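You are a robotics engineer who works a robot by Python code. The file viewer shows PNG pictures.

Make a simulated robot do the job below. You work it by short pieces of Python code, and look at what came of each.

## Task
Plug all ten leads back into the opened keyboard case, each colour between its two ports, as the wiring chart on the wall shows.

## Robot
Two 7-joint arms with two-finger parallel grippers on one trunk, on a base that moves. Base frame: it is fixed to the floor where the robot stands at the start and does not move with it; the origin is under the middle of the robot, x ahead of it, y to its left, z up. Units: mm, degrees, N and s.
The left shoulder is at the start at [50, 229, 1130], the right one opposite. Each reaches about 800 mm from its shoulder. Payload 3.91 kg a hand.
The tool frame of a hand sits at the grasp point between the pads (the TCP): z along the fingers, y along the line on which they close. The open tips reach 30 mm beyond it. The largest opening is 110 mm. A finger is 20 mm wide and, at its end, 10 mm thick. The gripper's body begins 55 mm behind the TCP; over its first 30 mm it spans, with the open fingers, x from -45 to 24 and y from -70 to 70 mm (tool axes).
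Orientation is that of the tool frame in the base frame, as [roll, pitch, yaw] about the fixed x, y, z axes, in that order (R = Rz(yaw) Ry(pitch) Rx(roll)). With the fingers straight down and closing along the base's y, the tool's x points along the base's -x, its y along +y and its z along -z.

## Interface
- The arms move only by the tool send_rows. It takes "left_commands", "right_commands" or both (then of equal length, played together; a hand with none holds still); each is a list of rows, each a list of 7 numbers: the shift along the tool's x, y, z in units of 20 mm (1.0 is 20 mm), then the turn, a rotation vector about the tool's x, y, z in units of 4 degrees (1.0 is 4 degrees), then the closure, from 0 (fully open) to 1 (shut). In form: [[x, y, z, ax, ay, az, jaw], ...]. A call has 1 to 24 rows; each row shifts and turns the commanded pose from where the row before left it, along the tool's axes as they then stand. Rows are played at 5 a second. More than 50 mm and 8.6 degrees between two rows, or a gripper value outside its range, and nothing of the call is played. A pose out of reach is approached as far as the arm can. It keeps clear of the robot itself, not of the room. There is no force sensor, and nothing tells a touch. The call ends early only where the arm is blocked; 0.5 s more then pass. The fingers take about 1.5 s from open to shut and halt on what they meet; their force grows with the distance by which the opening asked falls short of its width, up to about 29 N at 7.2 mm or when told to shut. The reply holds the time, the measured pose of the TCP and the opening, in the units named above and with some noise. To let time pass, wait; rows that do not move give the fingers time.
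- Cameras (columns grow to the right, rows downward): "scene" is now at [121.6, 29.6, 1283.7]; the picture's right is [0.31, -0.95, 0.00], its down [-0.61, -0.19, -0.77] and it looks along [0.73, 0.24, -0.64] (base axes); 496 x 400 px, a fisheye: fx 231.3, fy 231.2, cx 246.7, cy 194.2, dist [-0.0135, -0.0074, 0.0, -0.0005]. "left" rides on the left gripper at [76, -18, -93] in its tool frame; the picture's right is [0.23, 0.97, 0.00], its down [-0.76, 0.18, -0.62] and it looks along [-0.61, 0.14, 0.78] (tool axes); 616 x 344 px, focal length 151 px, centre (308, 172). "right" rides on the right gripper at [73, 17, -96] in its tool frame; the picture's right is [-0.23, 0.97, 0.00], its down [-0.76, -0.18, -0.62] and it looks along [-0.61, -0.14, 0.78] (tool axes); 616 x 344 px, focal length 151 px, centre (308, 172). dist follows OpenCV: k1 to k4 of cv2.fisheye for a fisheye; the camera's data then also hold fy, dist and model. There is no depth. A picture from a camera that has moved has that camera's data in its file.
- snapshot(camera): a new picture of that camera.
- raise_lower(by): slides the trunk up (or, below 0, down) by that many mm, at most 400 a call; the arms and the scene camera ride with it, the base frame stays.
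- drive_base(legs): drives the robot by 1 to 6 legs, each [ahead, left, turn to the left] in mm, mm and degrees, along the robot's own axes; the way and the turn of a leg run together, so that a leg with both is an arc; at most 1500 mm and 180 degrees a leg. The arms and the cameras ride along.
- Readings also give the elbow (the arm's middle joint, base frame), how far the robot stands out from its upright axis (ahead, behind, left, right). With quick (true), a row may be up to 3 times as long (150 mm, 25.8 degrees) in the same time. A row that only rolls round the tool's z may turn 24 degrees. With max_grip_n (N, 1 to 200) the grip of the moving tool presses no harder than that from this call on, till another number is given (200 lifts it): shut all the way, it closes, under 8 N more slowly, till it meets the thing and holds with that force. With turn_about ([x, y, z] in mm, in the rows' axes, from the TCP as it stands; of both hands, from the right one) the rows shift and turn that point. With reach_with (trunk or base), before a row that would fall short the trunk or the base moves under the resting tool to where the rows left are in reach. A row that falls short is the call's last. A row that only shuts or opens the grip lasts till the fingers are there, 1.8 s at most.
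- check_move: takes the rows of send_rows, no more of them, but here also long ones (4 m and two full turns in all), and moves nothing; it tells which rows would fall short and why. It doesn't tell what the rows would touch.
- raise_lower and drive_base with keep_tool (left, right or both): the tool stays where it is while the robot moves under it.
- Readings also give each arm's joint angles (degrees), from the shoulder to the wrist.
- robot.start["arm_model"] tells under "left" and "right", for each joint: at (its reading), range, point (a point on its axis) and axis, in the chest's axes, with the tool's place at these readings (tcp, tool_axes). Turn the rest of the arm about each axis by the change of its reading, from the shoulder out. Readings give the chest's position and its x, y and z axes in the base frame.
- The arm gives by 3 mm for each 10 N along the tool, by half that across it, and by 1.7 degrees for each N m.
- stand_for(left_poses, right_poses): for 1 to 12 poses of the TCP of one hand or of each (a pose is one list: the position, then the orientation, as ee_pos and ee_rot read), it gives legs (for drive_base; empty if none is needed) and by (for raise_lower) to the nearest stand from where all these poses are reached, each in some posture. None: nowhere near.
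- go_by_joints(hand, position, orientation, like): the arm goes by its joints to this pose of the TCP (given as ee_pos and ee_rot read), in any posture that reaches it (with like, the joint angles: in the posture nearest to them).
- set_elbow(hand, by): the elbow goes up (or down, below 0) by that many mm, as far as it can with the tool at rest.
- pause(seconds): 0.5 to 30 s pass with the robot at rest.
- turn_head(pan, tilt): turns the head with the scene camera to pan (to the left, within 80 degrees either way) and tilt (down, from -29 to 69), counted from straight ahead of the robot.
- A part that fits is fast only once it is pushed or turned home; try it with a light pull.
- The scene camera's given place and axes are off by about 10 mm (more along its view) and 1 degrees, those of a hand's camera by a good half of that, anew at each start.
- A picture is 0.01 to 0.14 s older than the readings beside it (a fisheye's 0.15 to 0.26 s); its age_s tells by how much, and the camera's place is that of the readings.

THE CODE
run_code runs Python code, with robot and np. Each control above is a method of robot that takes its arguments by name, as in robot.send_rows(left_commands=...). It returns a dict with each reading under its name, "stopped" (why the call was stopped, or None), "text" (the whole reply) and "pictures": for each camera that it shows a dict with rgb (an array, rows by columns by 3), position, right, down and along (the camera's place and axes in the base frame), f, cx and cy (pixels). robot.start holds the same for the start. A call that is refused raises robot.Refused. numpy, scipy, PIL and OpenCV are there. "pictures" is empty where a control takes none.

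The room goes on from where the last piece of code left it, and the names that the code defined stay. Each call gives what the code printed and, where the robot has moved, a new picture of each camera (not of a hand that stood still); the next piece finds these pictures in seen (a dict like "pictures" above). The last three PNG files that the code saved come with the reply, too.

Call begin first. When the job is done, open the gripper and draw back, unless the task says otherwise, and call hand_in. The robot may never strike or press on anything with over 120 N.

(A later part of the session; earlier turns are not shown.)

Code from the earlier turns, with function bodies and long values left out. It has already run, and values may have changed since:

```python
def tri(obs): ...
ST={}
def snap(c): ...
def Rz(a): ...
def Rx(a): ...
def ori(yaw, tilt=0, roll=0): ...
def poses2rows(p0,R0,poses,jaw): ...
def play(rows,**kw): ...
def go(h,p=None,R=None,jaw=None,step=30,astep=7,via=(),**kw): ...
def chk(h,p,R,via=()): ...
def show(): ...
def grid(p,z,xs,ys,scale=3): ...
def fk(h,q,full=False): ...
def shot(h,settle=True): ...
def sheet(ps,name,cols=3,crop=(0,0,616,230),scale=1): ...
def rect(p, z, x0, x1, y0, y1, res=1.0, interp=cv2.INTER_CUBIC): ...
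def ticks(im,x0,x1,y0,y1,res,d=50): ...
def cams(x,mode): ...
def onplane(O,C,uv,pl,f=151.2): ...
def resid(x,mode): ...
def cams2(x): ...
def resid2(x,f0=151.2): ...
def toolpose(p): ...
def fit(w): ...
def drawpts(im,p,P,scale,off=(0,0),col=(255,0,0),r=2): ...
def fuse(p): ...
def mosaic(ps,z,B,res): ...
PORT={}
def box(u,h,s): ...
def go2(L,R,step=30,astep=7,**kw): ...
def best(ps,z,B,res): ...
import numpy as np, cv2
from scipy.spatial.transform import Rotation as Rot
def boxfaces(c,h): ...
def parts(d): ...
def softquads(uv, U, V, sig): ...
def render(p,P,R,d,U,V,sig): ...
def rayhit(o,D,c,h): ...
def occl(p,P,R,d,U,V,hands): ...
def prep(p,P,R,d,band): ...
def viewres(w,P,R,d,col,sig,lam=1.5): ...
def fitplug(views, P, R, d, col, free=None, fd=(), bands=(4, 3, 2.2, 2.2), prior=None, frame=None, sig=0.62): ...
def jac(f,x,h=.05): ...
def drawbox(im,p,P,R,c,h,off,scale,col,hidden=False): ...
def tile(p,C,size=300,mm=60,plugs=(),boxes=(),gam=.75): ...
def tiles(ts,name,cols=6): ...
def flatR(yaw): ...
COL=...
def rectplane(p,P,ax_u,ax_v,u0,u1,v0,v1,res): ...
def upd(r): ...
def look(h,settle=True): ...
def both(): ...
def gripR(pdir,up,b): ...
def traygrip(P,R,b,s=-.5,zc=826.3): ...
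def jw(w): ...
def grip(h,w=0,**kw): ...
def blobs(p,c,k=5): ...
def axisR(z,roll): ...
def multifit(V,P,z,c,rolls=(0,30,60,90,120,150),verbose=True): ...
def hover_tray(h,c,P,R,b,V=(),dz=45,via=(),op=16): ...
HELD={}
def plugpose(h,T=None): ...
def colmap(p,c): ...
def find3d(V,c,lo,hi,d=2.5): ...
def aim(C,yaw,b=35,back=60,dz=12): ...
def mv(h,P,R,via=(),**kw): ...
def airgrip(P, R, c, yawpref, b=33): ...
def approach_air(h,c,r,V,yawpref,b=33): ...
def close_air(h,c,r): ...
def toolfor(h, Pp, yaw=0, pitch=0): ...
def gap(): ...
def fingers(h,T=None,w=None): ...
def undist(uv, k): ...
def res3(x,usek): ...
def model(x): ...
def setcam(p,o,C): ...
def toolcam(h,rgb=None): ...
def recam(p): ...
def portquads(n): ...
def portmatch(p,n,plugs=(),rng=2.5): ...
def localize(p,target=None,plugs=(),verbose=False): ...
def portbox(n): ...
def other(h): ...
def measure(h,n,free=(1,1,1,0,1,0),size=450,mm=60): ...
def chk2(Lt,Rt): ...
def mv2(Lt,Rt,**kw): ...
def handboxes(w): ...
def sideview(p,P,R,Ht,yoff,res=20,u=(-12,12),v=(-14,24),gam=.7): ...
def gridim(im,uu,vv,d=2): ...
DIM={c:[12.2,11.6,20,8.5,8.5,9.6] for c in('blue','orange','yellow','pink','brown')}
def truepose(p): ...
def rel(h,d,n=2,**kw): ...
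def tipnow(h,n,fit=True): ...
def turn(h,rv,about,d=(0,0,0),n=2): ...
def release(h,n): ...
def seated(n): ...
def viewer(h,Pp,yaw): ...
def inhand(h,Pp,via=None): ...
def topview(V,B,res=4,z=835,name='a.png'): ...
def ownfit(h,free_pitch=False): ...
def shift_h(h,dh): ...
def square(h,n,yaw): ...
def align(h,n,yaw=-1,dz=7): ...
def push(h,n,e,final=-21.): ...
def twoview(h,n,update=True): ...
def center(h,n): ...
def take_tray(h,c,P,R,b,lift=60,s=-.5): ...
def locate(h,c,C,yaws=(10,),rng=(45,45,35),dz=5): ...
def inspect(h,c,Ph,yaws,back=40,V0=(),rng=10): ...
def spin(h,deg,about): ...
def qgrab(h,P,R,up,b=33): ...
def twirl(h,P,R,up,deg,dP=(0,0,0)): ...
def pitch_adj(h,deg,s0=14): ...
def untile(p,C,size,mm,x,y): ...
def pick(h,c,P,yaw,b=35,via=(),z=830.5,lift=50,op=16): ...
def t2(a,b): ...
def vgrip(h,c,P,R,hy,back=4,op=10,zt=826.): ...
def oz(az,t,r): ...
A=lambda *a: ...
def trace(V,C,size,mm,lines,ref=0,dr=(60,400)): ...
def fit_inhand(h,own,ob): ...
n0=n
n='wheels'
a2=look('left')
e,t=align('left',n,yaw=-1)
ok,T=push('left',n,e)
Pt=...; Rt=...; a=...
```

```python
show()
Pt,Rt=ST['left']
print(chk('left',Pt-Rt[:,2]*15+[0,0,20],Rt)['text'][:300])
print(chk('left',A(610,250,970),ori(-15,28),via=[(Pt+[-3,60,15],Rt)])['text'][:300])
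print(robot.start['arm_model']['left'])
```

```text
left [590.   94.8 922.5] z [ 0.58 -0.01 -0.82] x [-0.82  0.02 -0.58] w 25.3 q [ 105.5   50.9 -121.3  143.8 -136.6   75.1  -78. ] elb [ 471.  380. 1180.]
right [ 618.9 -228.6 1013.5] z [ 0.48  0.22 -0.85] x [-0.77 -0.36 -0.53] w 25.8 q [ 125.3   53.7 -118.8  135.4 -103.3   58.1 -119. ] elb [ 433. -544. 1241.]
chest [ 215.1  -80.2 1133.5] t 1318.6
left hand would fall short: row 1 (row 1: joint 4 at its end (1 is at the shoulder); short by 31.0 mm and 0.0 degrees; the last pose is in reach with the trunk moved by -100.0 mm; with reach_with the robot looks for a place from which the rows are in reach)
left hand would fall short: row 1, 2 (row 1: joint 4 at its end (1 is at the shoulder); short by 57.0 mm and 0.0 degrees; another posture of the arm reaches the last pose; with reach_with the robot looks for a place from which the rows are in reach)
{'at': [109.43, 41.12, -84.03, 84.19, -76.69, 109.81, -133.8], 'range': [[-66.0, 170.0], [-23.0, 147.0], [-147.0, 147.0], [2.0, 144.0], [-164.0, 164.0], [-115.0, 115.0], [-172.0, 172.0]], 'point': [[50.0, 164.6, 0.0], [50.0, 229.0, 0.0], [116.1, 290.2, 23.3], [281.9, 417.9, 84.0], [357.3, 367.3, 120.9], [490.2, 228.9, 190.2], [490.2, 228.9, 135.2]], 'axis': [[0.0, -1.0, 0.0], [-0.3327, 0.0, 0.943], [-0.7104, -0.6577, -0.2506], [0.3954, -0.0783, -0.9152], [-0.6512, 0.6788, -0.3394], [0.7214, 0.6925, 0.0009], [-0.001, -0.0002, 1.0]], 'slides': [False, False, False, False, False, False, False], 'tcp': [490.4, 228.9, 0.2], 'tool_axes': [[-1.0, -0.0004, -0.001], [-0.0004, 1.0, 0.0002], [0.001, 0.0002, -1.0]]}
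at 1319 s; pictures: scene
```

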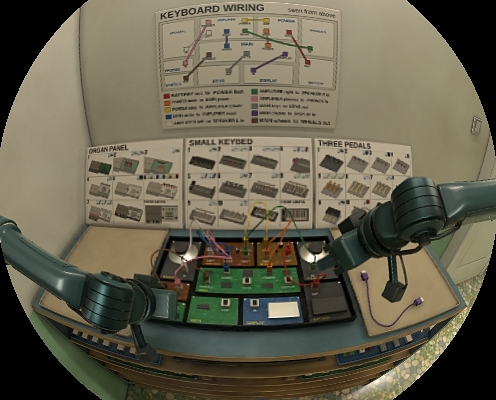

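```python
ok=mv('left',A(640,260,980),ori(-20,28),via=[(Pt+[0,0,0],ori(-3,25)),(Pt+[3,70,10],ori(-12,22))],step=12,astep=4)
a=look('left');show()
tiles([tile(a,A(680,70,890),600,250,plugs=[seated(k) for k in('wheels','main_wheels','phones')])],'a.png',1)
```

```text
left [638.2 259.5 980.2] z [ 0.44 -0.15 -0.88] x [-0.83  0.3  -0.47] w 25.3 q [ 120.5   85.7 -117.9  124.   -96.1   64.7 -159.8] elb [ 305.  458. 1142.]
right [ 618.9 -228.2 1013.4] z [ 0.48  0.22 -0.85] x [-0.77 -0.36 -0.53] w 25.8 q [ 125.8   53.7 -118.6  135.3 -102.5   58.3 -119.4] elb [ 428. -547. 1238.]
chest [ 215.2  -79.3 1130.1] t 1323.3
at 1323 s; pictures: scene, left, a.png
```

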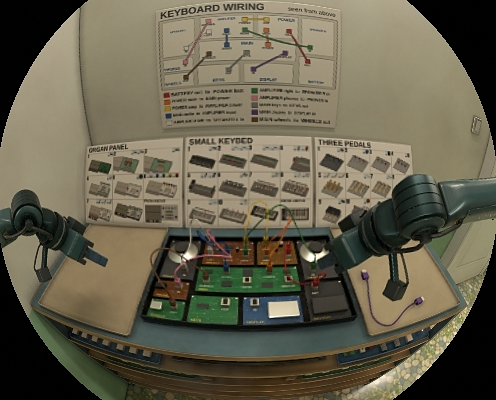

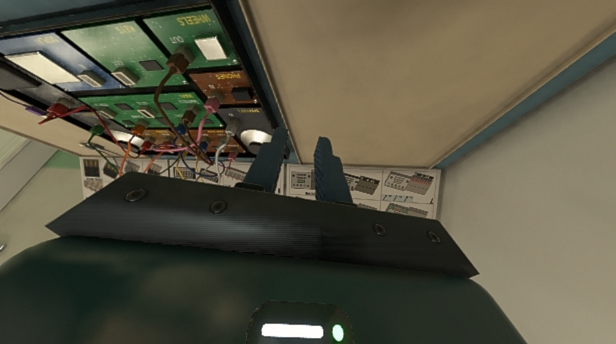

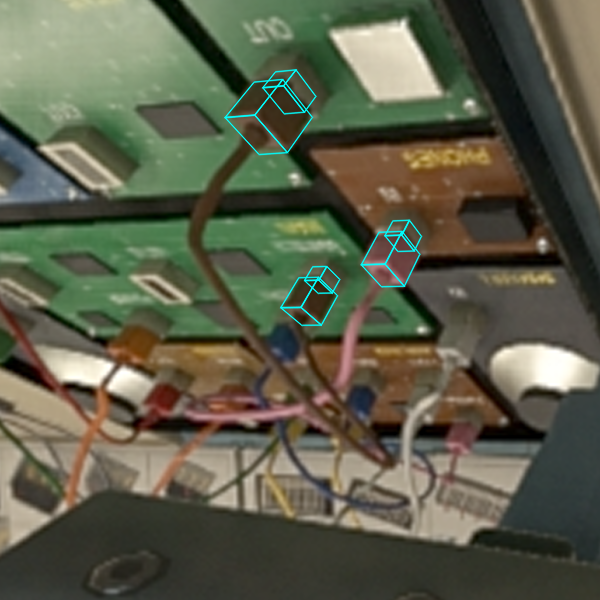

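```python
c='gray';V=[]
for P,R,via in [(A(790,-440,905),ori(-35,25),[(A(680,-380,1000),ori(0,25))]),(A(810,-490,900),ori(0,25),[])]:
    if mv('right',P,R,via=via,jaw=jw(90)): V.append(look('right'))
C=A(850,-490,835)
tiles([tile(v,C,600,130) for v in V],'a.png',2);show()
```

```text
right err [-0.9 -0.7 -3.2] 0.4
left [638.  259.2 980.1] z [ 0.44 -0.16 -0.88] x [-0.83  0.3  -0.47] w 25.3 q [ 120.6   85.7 -117.8  124.   -96.    64.8 -159.8] elb [ 304.  457. 1143.]
right [ 809.9 -489.6  901.5] z [ 0.42  0.   -0.91] x [-0.91 -0.   -0.42] w 89.8 q [ 102.    56.4 -119.4   77.2  -88.3   49.2 -158. ] elb [ 448. -557. 1158.]
chest [ 214.6  -80.2 1128.5] t 1328.6
at 1329 s; pictures: scene, right, a.png
```

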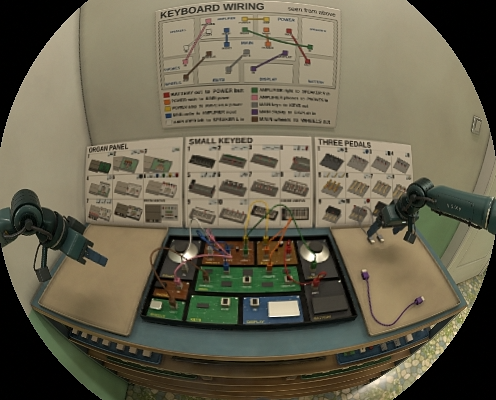

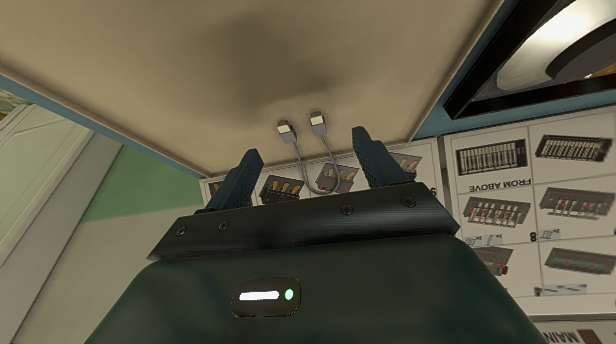

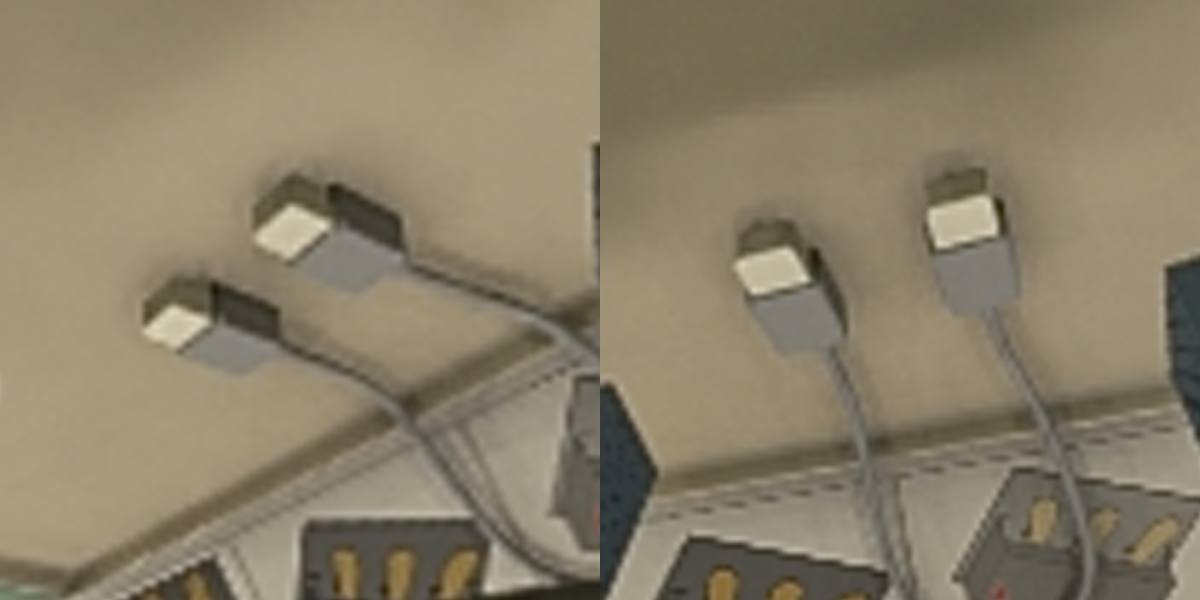

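```python
r=fitplug(V,A(848,-473,829.6),flatR(180),DIM[c],COL[c],free=[1,1,0,0,0,1])
r=fitplug(V,r[0],r[1],DIM[c],COL[c],bands=(3,2.2));print(r[0].round(1),r[1].round(2),r[3])
tiles([tile(v,r[0],500,70,plugs=[r[:3]]) for v in V],'a.png',2)
```

```text
[ 847.6 -472.9  830.9] [[ 0.07 -0.08 -0.99]
 [-1.    0.02 -0.07]
 [ 0.02  1.   -0.07]] 6.985862695432525
at 1329 s; pictures: a.png
```

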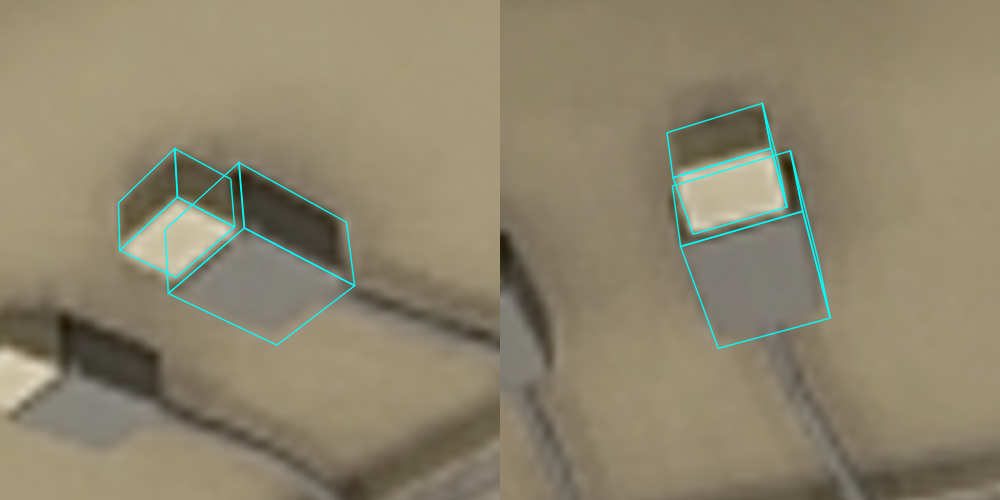

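```python
P,R=r[:2];Rv=ori(4,15);corner=P+A(-9,-.6,0);corner[2]=826.3;G=corner-Rv@A(10,0,30)
print(G,chk('right',G,Rv,via=[(G+[0,0,30],Rv)])['text'][:200])
if mv('right',G+[0,0,25],Rv,jaw=jw(30),step=12):
    a=look('right');go('right',G,Rv,step=4);print((ST['right'][0]-G).round(1));b=look('right',False)
    grip('right');Pt,Rt=ST['right'];g=Rt.T@(P-Pt);g[1]=0;HELD['right']=dict(c=c,g=g,R=Rv.T@R);print(g)
    go('right',G+[-25,0,50],Rv,step=10);d=look('right')
    tiles([tile(a,P,400,90,plugs=[r[:3]]),tile(b,P,400,90,plugs=[r[:3]]),tile(d,plugpose('right')[0],400,140,plugs=[plugpose('right')])],'a.png',3)
```

```text
[ 840.48683102 -473.38877212  857.86596524] every row is in reach
[-1.   1.2 -0.6]
right width 15.9
[-1.01235716  0.         27.59383215]
at 1336 s; pictures: scene, right, a.png
```

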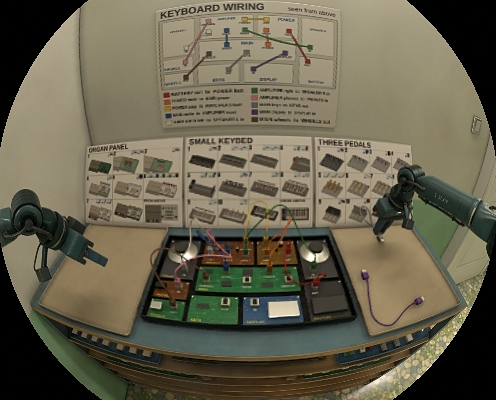

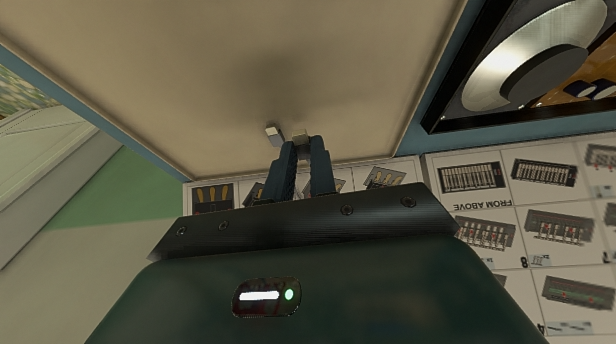

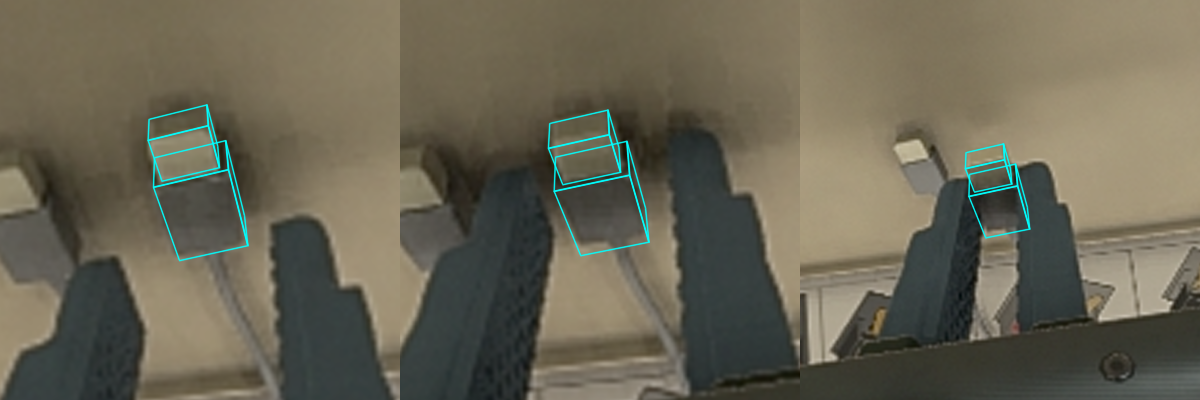

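```python
via=[(A(775,-480,1000),oz(8,25,40)),(A(750,-485,1120),oz(25,42,110)),(A(720,-480,1220),oz(40,52,165))]
ok=mv('right',A(680,-440,1290),oz(50,58,180),via=via,step=12,astep=4);robot.pause(seconds=2);s1=snap('scene');show()
tiles([tile(s1,A(680,-440,1060),600,560)],'a.png',2)
```

```text
right err [-2.  -1.1 -1.9] 0.5
left [638.6 259.1 980.7] z [ 0.44 -0.15 -0.88] x [-0.83  0.3  -0.47] w 25.3 q [ 124.4   85.5 -122.7  124.1  -96.5   63.7 -159.6] elb [ 307.  459. 1147.]
right [ 678.  -441.1 1288.1] z [ 0.55  0.65 -0.52] x [0.33 0.4  0.85] w 15.9 q [113.5  74.  -69.8  85.6 -55.5  81.4 -25.5] elb [ 357. -602. 1180.]
chest [ 216.1  -80.  1134.3] t 1345.6
at 1348 s; pictures: scene, right, a.png
```

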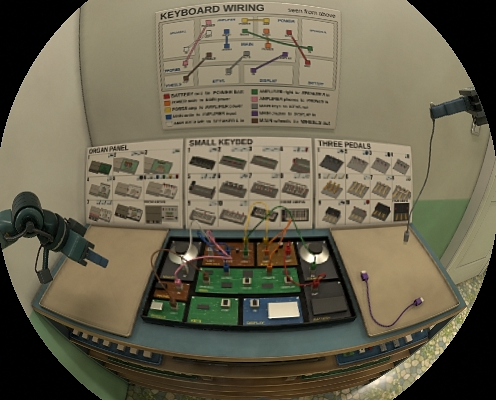

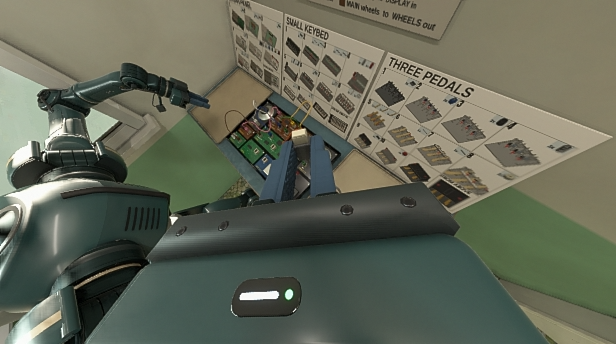

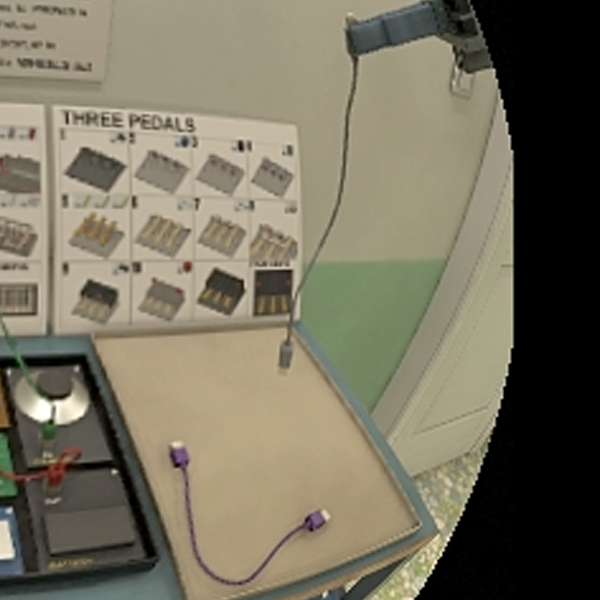

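```python
mv('right',A(655,-90,1325),oz(70,55,180),via=[(A(630,-350,1325),oz(55,58,180))],step=14,astep=4);robot.pause(seconds=4)
C=A(665,-70,975);V=[]
for y,via in((-35,[(A(620,150,1040),ori(-20,25))]),(5,[])):
    if mv('left',*aim(C,y,back=60,dz=25),jaw=jw(80),via=via): V.append(look('left'))
s=snap('scene')
tiles([tile(v,C,500,140) for v in V]+[tile(s,C+[0,0,130],500,450)],'a.png',3)
```

```text
right err [-0.2 -1.6 -1.3] 0.3
left err [-2.5  0.3  3.2] 0.3
at 1364 s; pictures: scene, right, left, a.png
```

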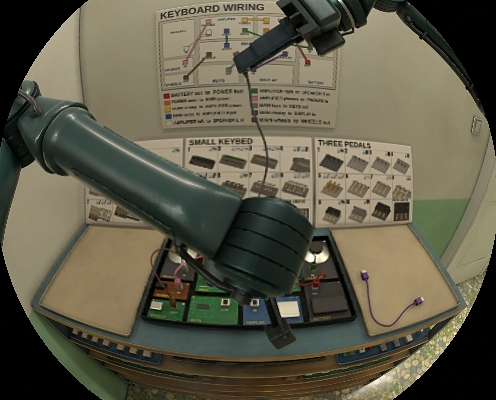

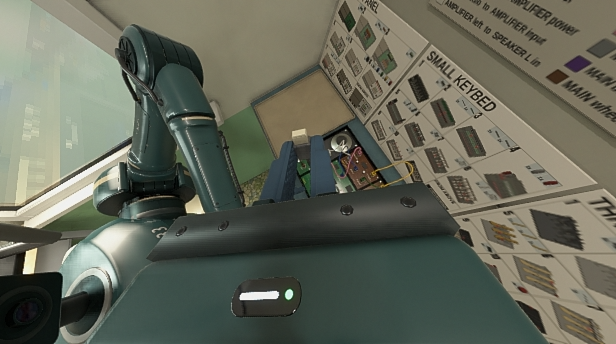

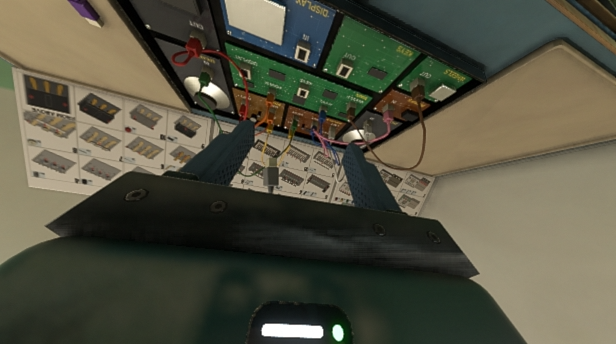

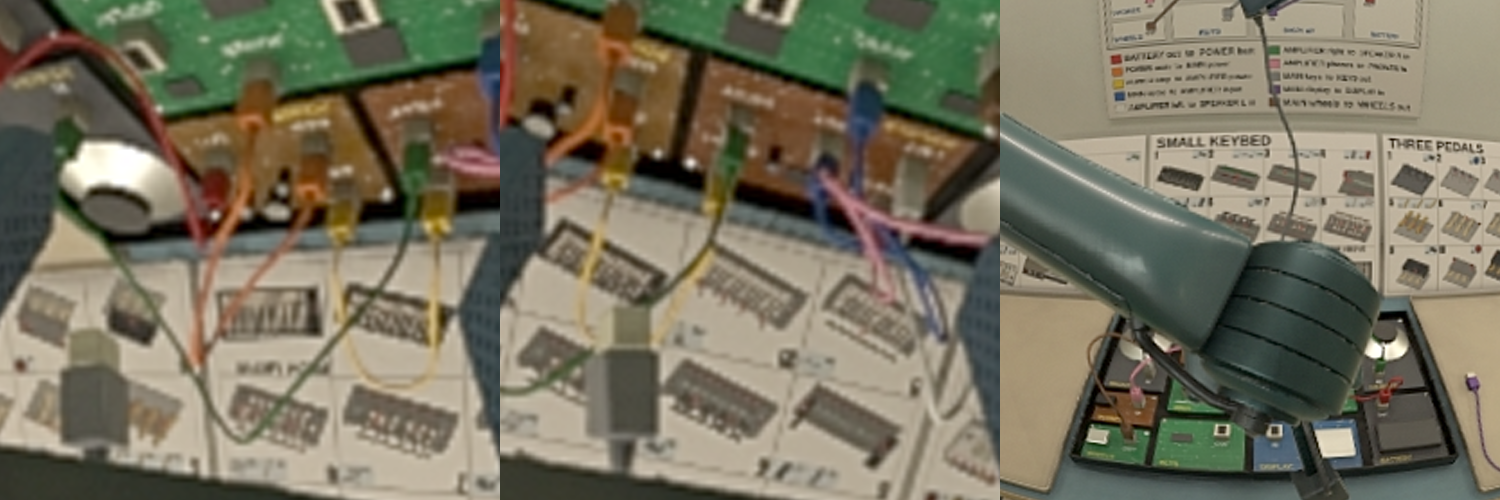

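```python
Ph,res=tri([untile(V[0],C,500,140,95,405),untile(V[1],C,500,140,123,390)]);print(Ph,res)
d=A(665,-65,955)-Ph;rel('right',d,n=8);robot.pause(seconds=4);Ph=Ph+d
def insp2(h,c,Ph,yaws,back=32,dz=45):
    V=[]
    for y in yaws:
        if mv(h,*aim(Ph,y,back=back,dz=dz),jaw=jw(80)): V.append(look(h))
    r=multifit(V,Ph,[0,0,-1],c,rolls=(0,30,60,90,120,150));return r,V
r,V=insp2('left',c,Ph,(25,-5,-35))
tiles([tile(v,r[0],400,70,plugs=[r[:3]]) for v in V]+[tile(v,r[0],400,70) for v in V],'a.png',3)
```

```text
[ 646.38005828  -95.66354644 1025.36919374] [array([-0. ,  0.1]), array([ 0. , -0.1])]
left err [ 0.4  0.6 -2.5] 0.3
[665.1 -64.7 956.2] z [-0.11 -0.19 -0.98] x [ 0.94 -0.34 -0.04] 7.2
[665.1 -64.7 956.2] z [-0.11 -0.19 -0.98] x [ 0.94 -0.34 -0.04] 7.21
[665.2 -64.7 956.1] z [-0.11 -0.19 -0.97] x [ 0.94 -0.34 -0.04] 7.23
[666.1 -64.2 955.7] z [-0.03 -0.16 -0.99] x [-0.56 -0.81  0.15] 10.35
[664.9 -63.8 956. ] z [-0.11 -0.16 -0.98] x [-0.5  -0.84  0.19] 10.47
[662.5 -65.2 957.4] z [-0.06 -0.19 -0.98] x [-0.05 -0.98  0.19] 13.14
at 1376 s; pictures: scene, right, left, a.png
```

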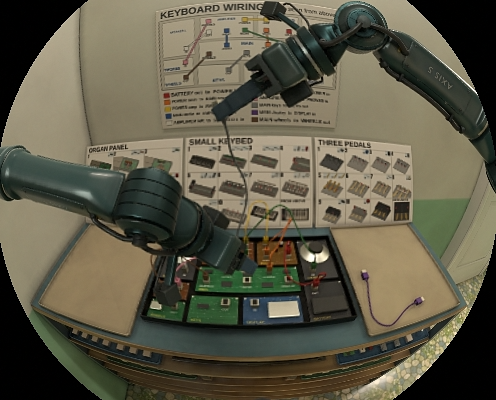

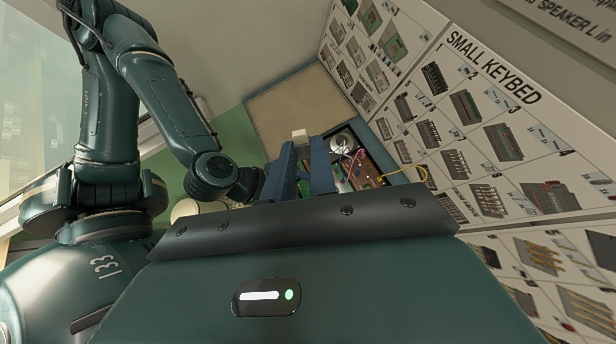

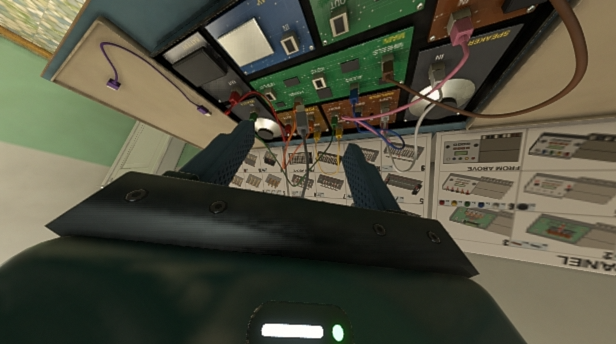

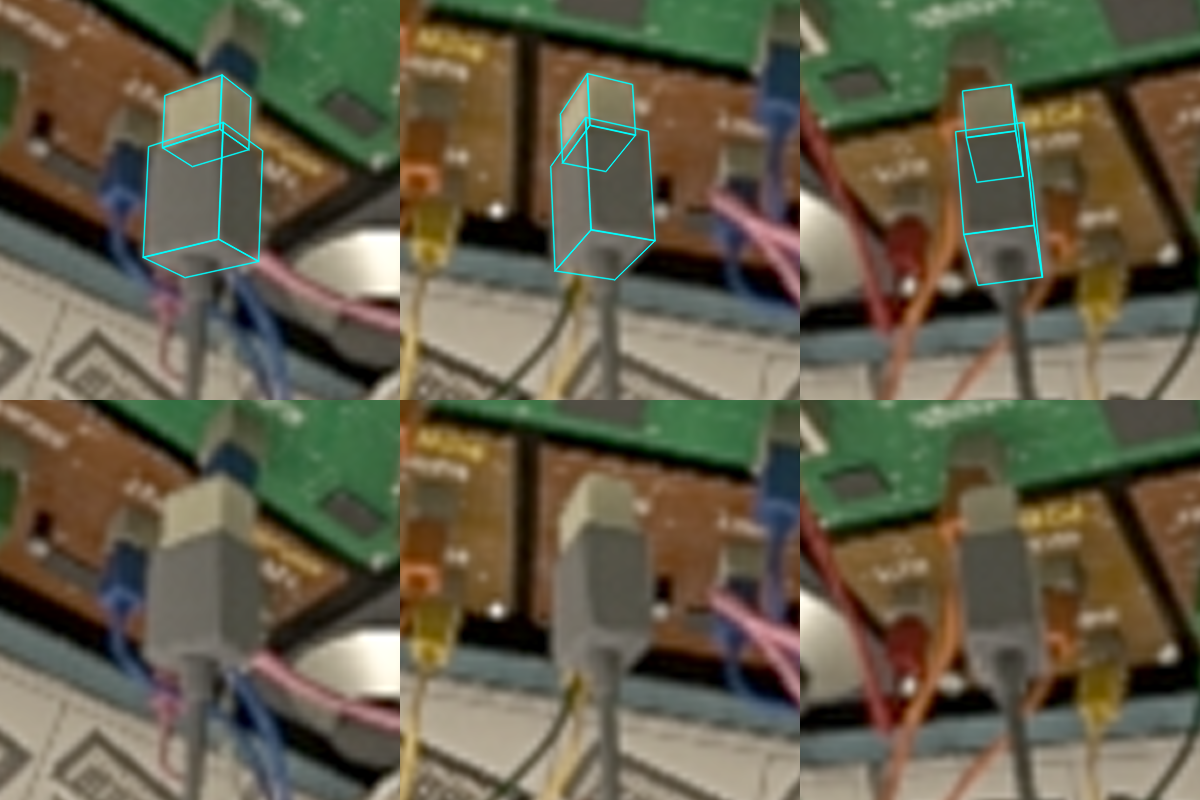

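```python
GA=A(1,0,27.)
r2,T=approach_air('left',c,r,V,-20)
if r2[3]<14: T.append(close_air('left',c,r2));print(HELD['left']['g'])
tiles(T,'a.png',3)
```

```text
yaw -20
moved [ 0.3  0.2 -0.3] 7.4
in hand [ 0.3  0.1 27.8] 7.0
left width 11.1
[ 0.26923072  0.         27.83331176]
at 1381 s; pictures: scene, left, a.png
```

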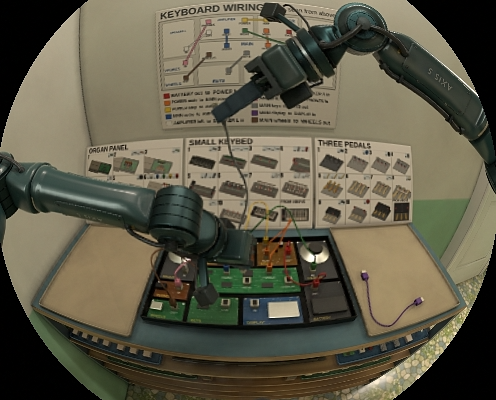

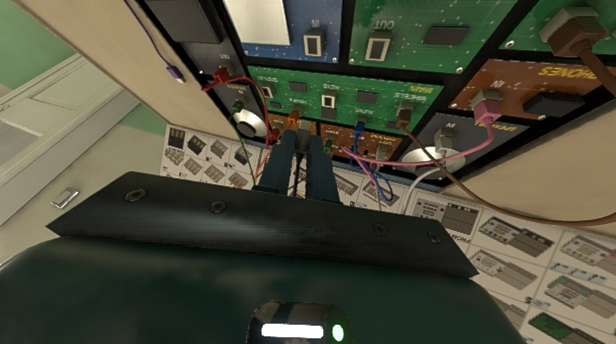

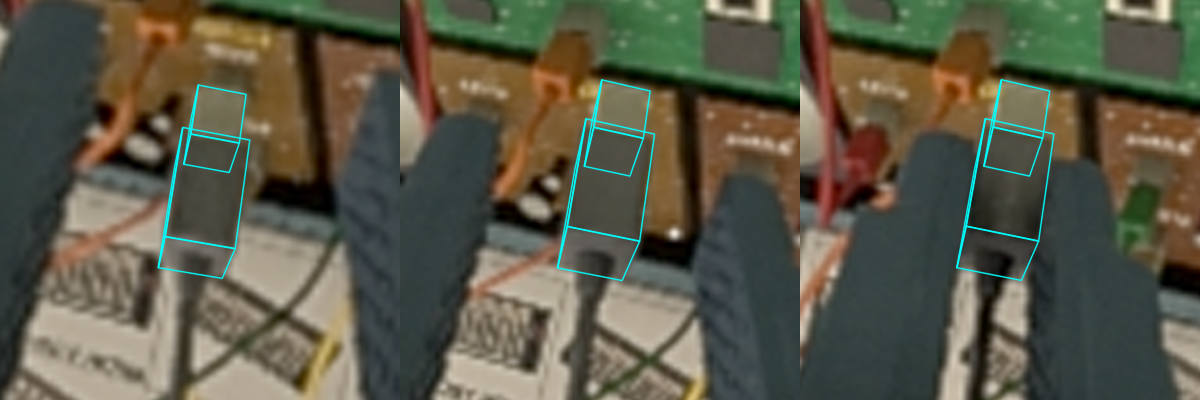

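```python
SW=[((A(650,20,1045),oz(-20,40,-20)),(A(650,-160,1185),oz(55,52,150))),
    ((A(650,40,1150),oz(-55,50,-100)),(A(650,-165,1085),oz(45,45,80))),
    ((A(665,-30,1220),oz(-80,47,-160)),(A(655,-120,1025),oz(35,42,25))),
    ((A(670,-80,1235),oz(-90,45,-180)),(A(655,-85,995),oz(30,40,0)))]
T=[]
for L_,R_ in SW:
    if not mv2(L_,R_,step=12,astep=5): break
    s=snap('scene');T.append(tile(s,A(650,-60,1100),450,500))
tiles(T,'a.png',4);show()
```

```text
left [ 669.9  -79.8 1235.5] z [-0.   -0.71 -0.71] x [ 0.   -0.71  0.71] w 11.1 q [122.5  29.8 -92.7  84.2 -38.5  67.8 -33.9] elb [ 498.  288. 1277.]
right [654.4 -85.4 995.9] z [ 0.55  0.32 -0.77] x [-0.66 -0.39 -0.64] w 15.9 q [ 108.6   28.1 -106.3  123.  -120.1   60.3 -103.1] elb [ 536. -441. 1217.]
chest [ 216.1  -79.2 1130.2] t 1391.7
at 1392 s; pictures: scene, right, left, a.png
```

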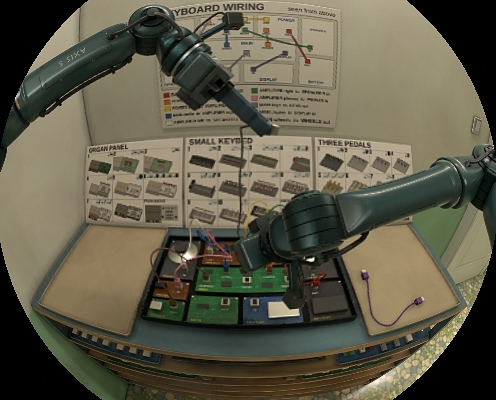

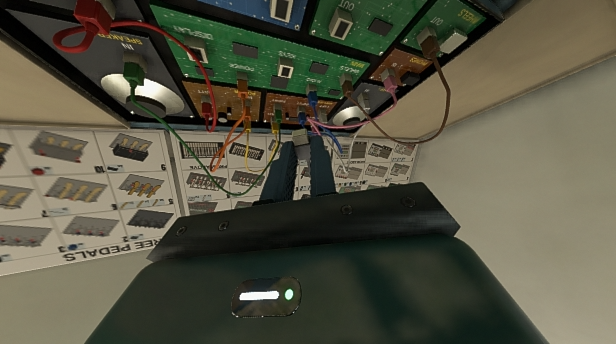

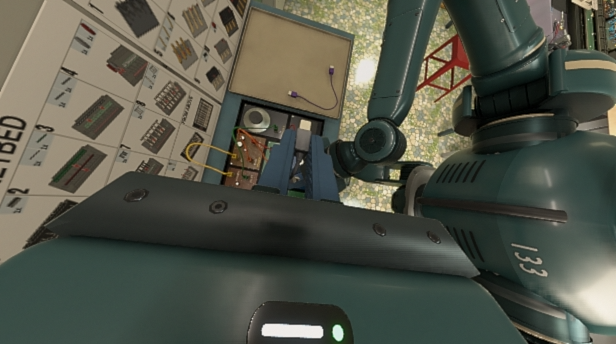

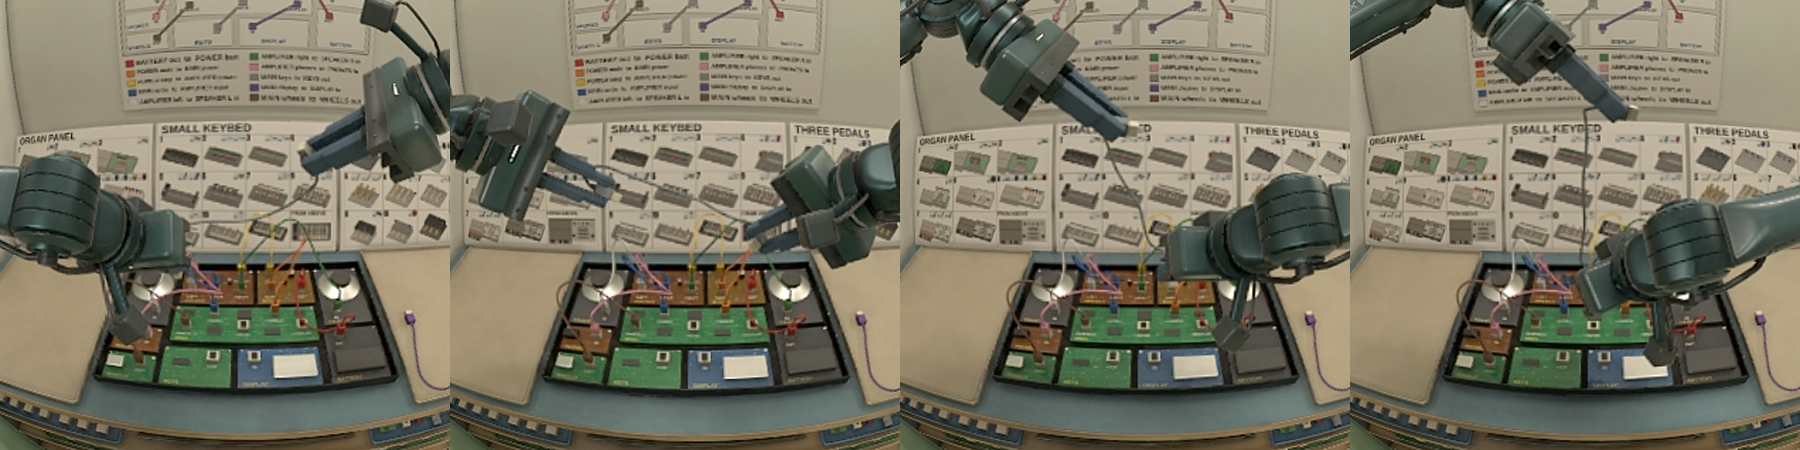

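```python
Pa=plugpose('right')[0];print(spin('right',35,Pa));grip('right',50);del HELD['right']
Pt,Rt=ST['right'];go('right',Pt-Rz(65)[:,0]*45+[0,0,20],Rt,step=10,jaw=jw(80));robot.pause(seconds=3);a=look('right')
V=[a]
if mv('right',*aim(Pa,25,back=55,dz=35)): V.append(look('right'))
s=snap('scene')
tiles([tile(v,Pa,500,140) for v in V]+[tile(s,Pa+[0,0,130],500,450)],'a.png',3);print(Pa)
```

```text
True
right width 49.6
right err [-1.2  1.8 -0. ] 0.6
[670.35176016 -76.08678423 975.38168336]
at 1402 s; pictures: scene, right, a.png
```

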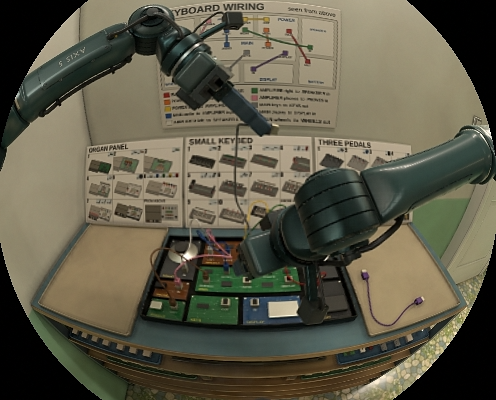

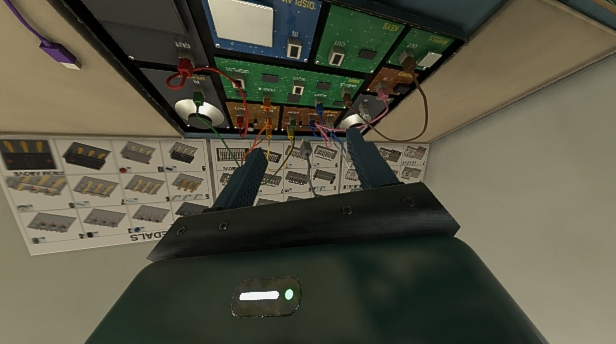

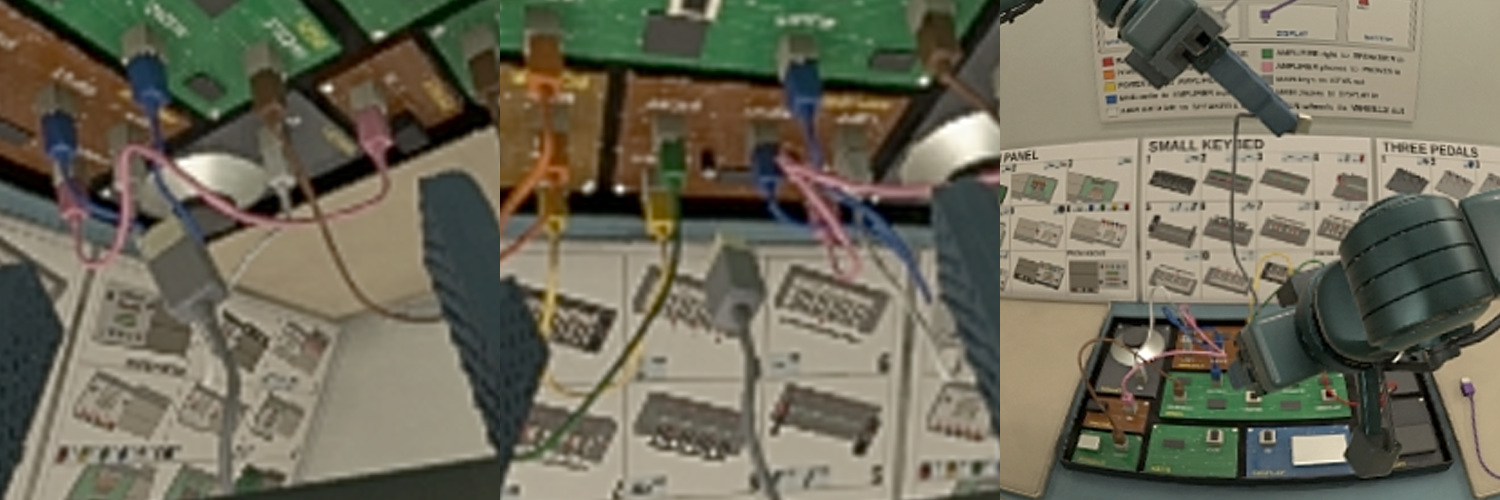

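```python
Ph,res=tri([untile(V[0],Pa,500,140,187,278),untile(V[1],Pa,500,140,233,283)]);print(Ph,res)
Pe,res=tri([untile(V[0],Pa,500,140,158,232),untile(V[1],Pa,500,140,230,243)]);print(Pe,res)
ax=(Pe-Ph)/np.linalg.norm(Pe-Ph);print(ax)
d=A(675,-90,955)-Ph;rel('left',d,n=8);robot.pause(seconds=4);Ph=Ph+d
V=[]
for y in (45,15,-15):
    if mv('right',*aim(Ph,y,back=40,dz=45),jaw=jw(80)): V.append(look('right'))
r=multifit(V,Ph,ax,c,rolls=(0,30,60,90,120,150))
tiles([tile(v,r[0],400,70,plugs=[r[:3]]) for v in V]+[tile(v,r[0],400,170) for v in V],'a.png',3)
```

```text
[693.91542869 -75.98470107 974.1493446 ] [array([ 0.1, -0.6]), array([0. , 0.5])]
[706.15661674 -71.96991521 953.65334189] [array([ 0.1, -0.6]), array([0.1, 0.6])]
[ 0.50565668  0.16584201 -0.846645  ]
right err [-0.1 -1.8 -1.4] 0.2
[674.7 -89.2 958.2] z [ 0.53  0.04 -0.84] x [ 0.81 -0.29  0.5 ] 11.4
[679.5 -88.7 953.6] z [ 0.46  0.03 -0.89] x [-0.06 -1.   -0.07] 11.61
[673.5 -90.8 957.3] z [ 0.63  0.14 -0.77] x [-0.77  0.29 -0.58] 11.91
[673.5 -90.7 957.4] z [ 0.63  0.13 -0.77] x [ 0.77 -0.28  0.58] 12.14
[675.4 -90.7 954.5] z [ 0.56  0.24 -0.79] x [-0.14 -0.92 -0.37] 12.83
[672.1 -90.1 958.9] z [ 0.46  0.25 -0.85] x [ 0.05 -0.97 -0.26] 12.93
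at 1414 s; pictures: scene, right, left, a.png
```

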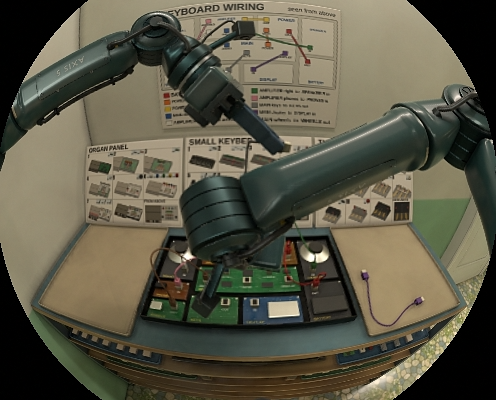

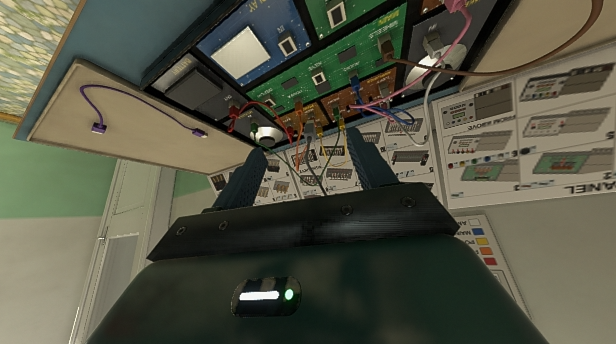

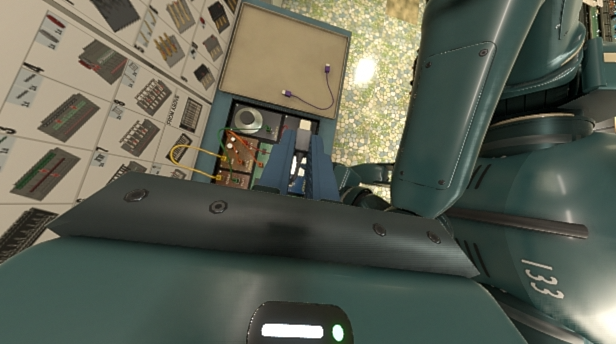

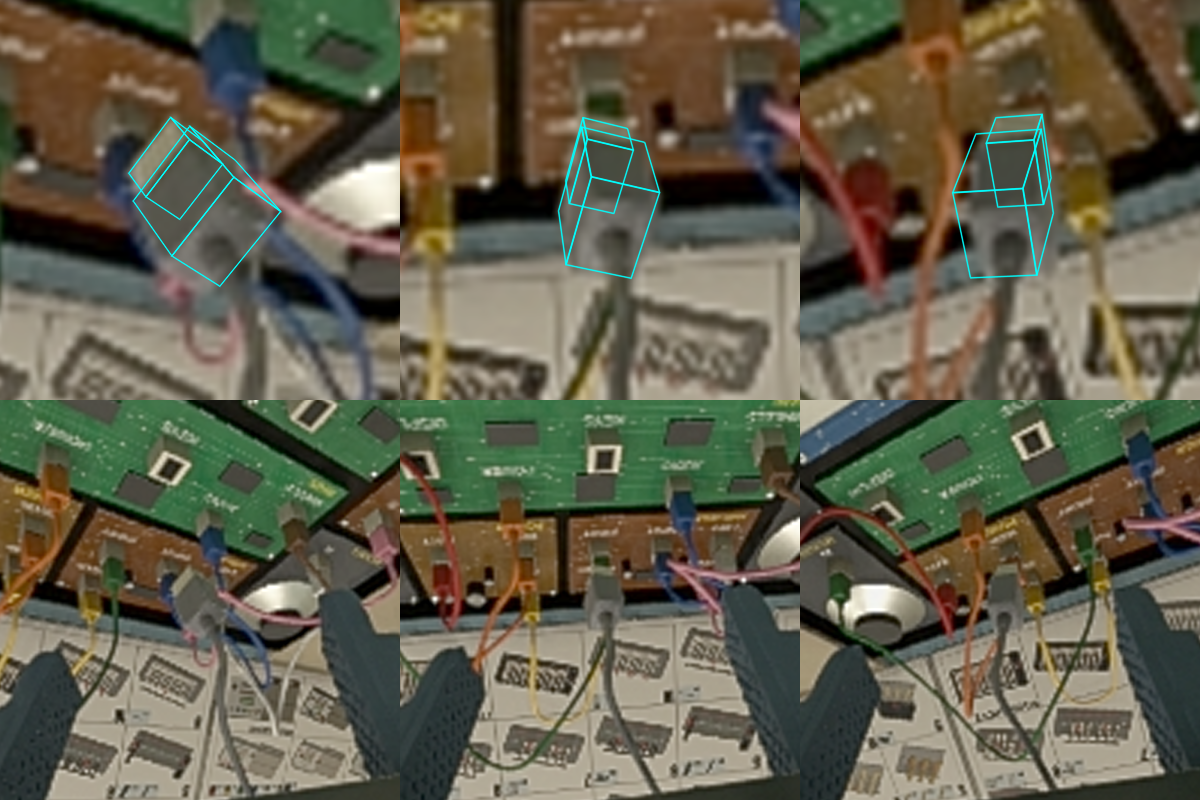

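```python
P,R=r[:2];up0=-R[:,0] if R[0,0]>0 else R[:,0];V2=[]
for a in (-10,15,40):
    up=Rot.from_rotvec(-R[:,2]*np.radians(a)).apply(up0);Rt=gripR(R[:,2],up,25)
    if mv('right',P-Rt@GA-Rt[:,2]*45+up*15,Rt,jaw=jw(70)): V2.append(look('right'))
r=multifit(V+V2,P,R[:,2],c,rolls=(0,30,60,90,120,150))
tiles([tile(v,r[0],400,70,plugs=[r[:3]]) for v in V2+V],'a.png',3);show()
```

```text
[678.4 -88.5 957.8] z [ 0.41  0.03 -0.91] x [ 0.89 -0.24  0.4 ] 11.79
[678.4 -88.5 957.8] z [ 0.41  0.03 -0.91] x [ 0.89 -0.24  0.4 ] 11.8
[678.4 -88.5 957.8] z [ 0.41  0.03 -0.91] x [ 0.89 -0.24  0.4 ] 11.83
[676.7 -87.4 957.8] z [ 0.42  0.07 -0.91] x [-0.28 -0.94 -0.2 ] 15.28
[676.7 -87.4 957.9] z [ 0.42  0.07 -0.9 ] x [-0.28 -0.94 -0.21] 15.29
[676.7 -87.4 957.8] z [ 0.42  0.07 -0.91] x [-0.28 -0.94 -0.2 ] 15.31
left [ 649.4  -94.3 1217. ] z [-0.   -0.71 -0.71] x [-0.   -0.71  0.71] w 11.1 q [122.3  30.6 -93.3  91.  -40.3  62.6 -30.3] elb [ 500.  287. 1276.]
right [ 605.3 -108.3  991.5] z [ 0.81  0.2  -0.55] x [-0.47 -0.34 -0.81] w 69.5 q [ 130.6    8.1 -129.6  139.5 -141.8   70.2  -56. ] elb [ 510. -334. 1323.]
chest [ 215.8  -79.4 1131.1] t 1419.9
at 1420 s; pictures: scene, right, a.png
```

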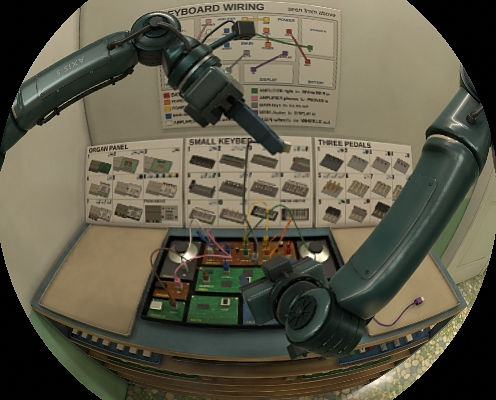

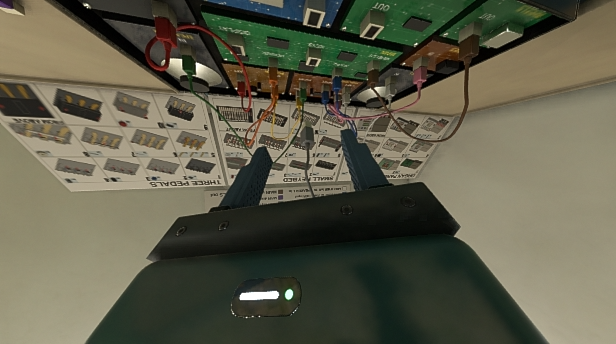

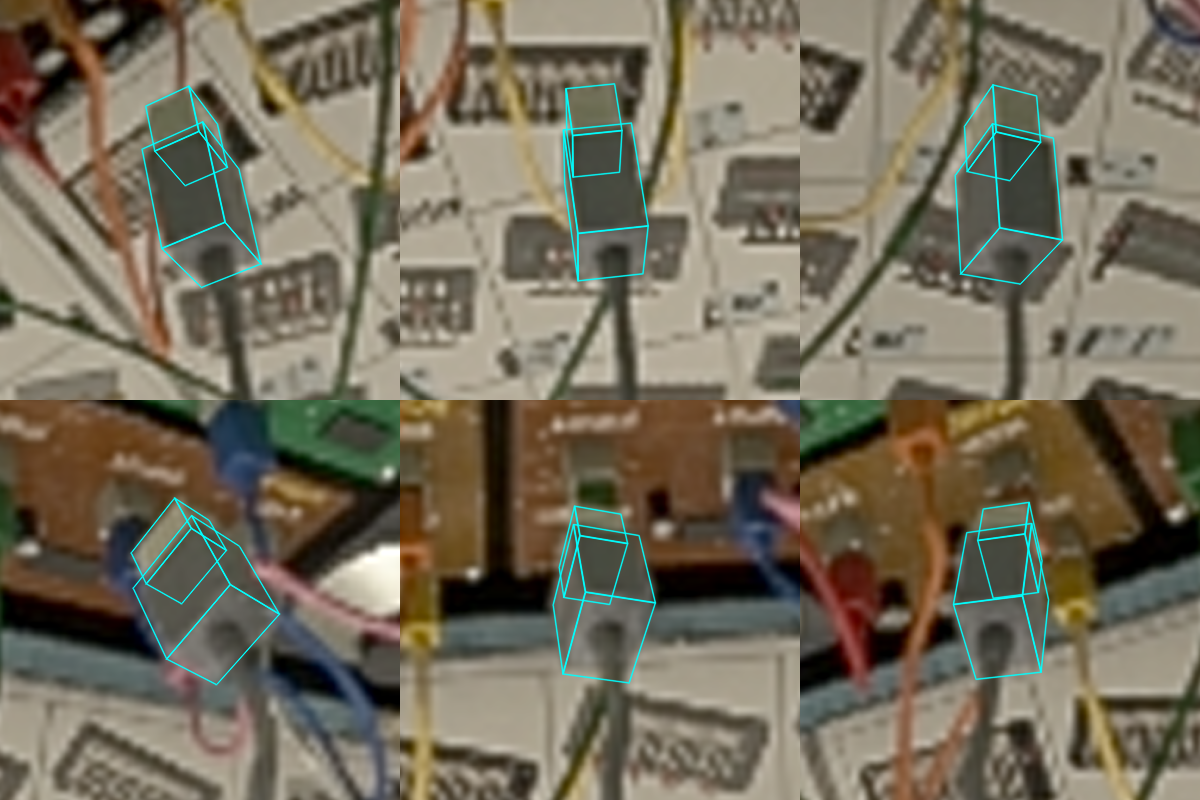

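```python
res=approach_air('right',c,r,V2+V,-15)
if res:
    r2,T=res
    if r2[3]<14: T.append(close_air('right',c,r2));print(HELD['right']['g'])
    tiles(T,'a.png',3)
show()
```

```text
yaw -15
moved [ 0.3  0.  -0.3] 11.9
in hand [ 1.2 -0.3 26.4] 11.9
right width 11.1
[ 1.16178711  0.         26.43249155]
left [ 649.7  -94.2 1216.8] z [-0.   -0.71 -0.71] x [ 0.   -0.71  0.71] w 11.1 q [122.3  30.6 -93.3  90.9 -40.3  62.7 -30.3] elb [ 501.  287. 1279.]
right [657.2 -85.4 973.7] z [ 0.83 -0.11 -0.55] x [-0.52  0.21 -0.83] w 11.1 q [ 118.1    0.2 -122.6  119.5 -126.9   84.6  -36.7] elb [ 542. -295. 1266.]
chest [ 215.8  -79.4 1130.7] t 1425.8
at 1426 s; pictures: scene, right, a.png
```

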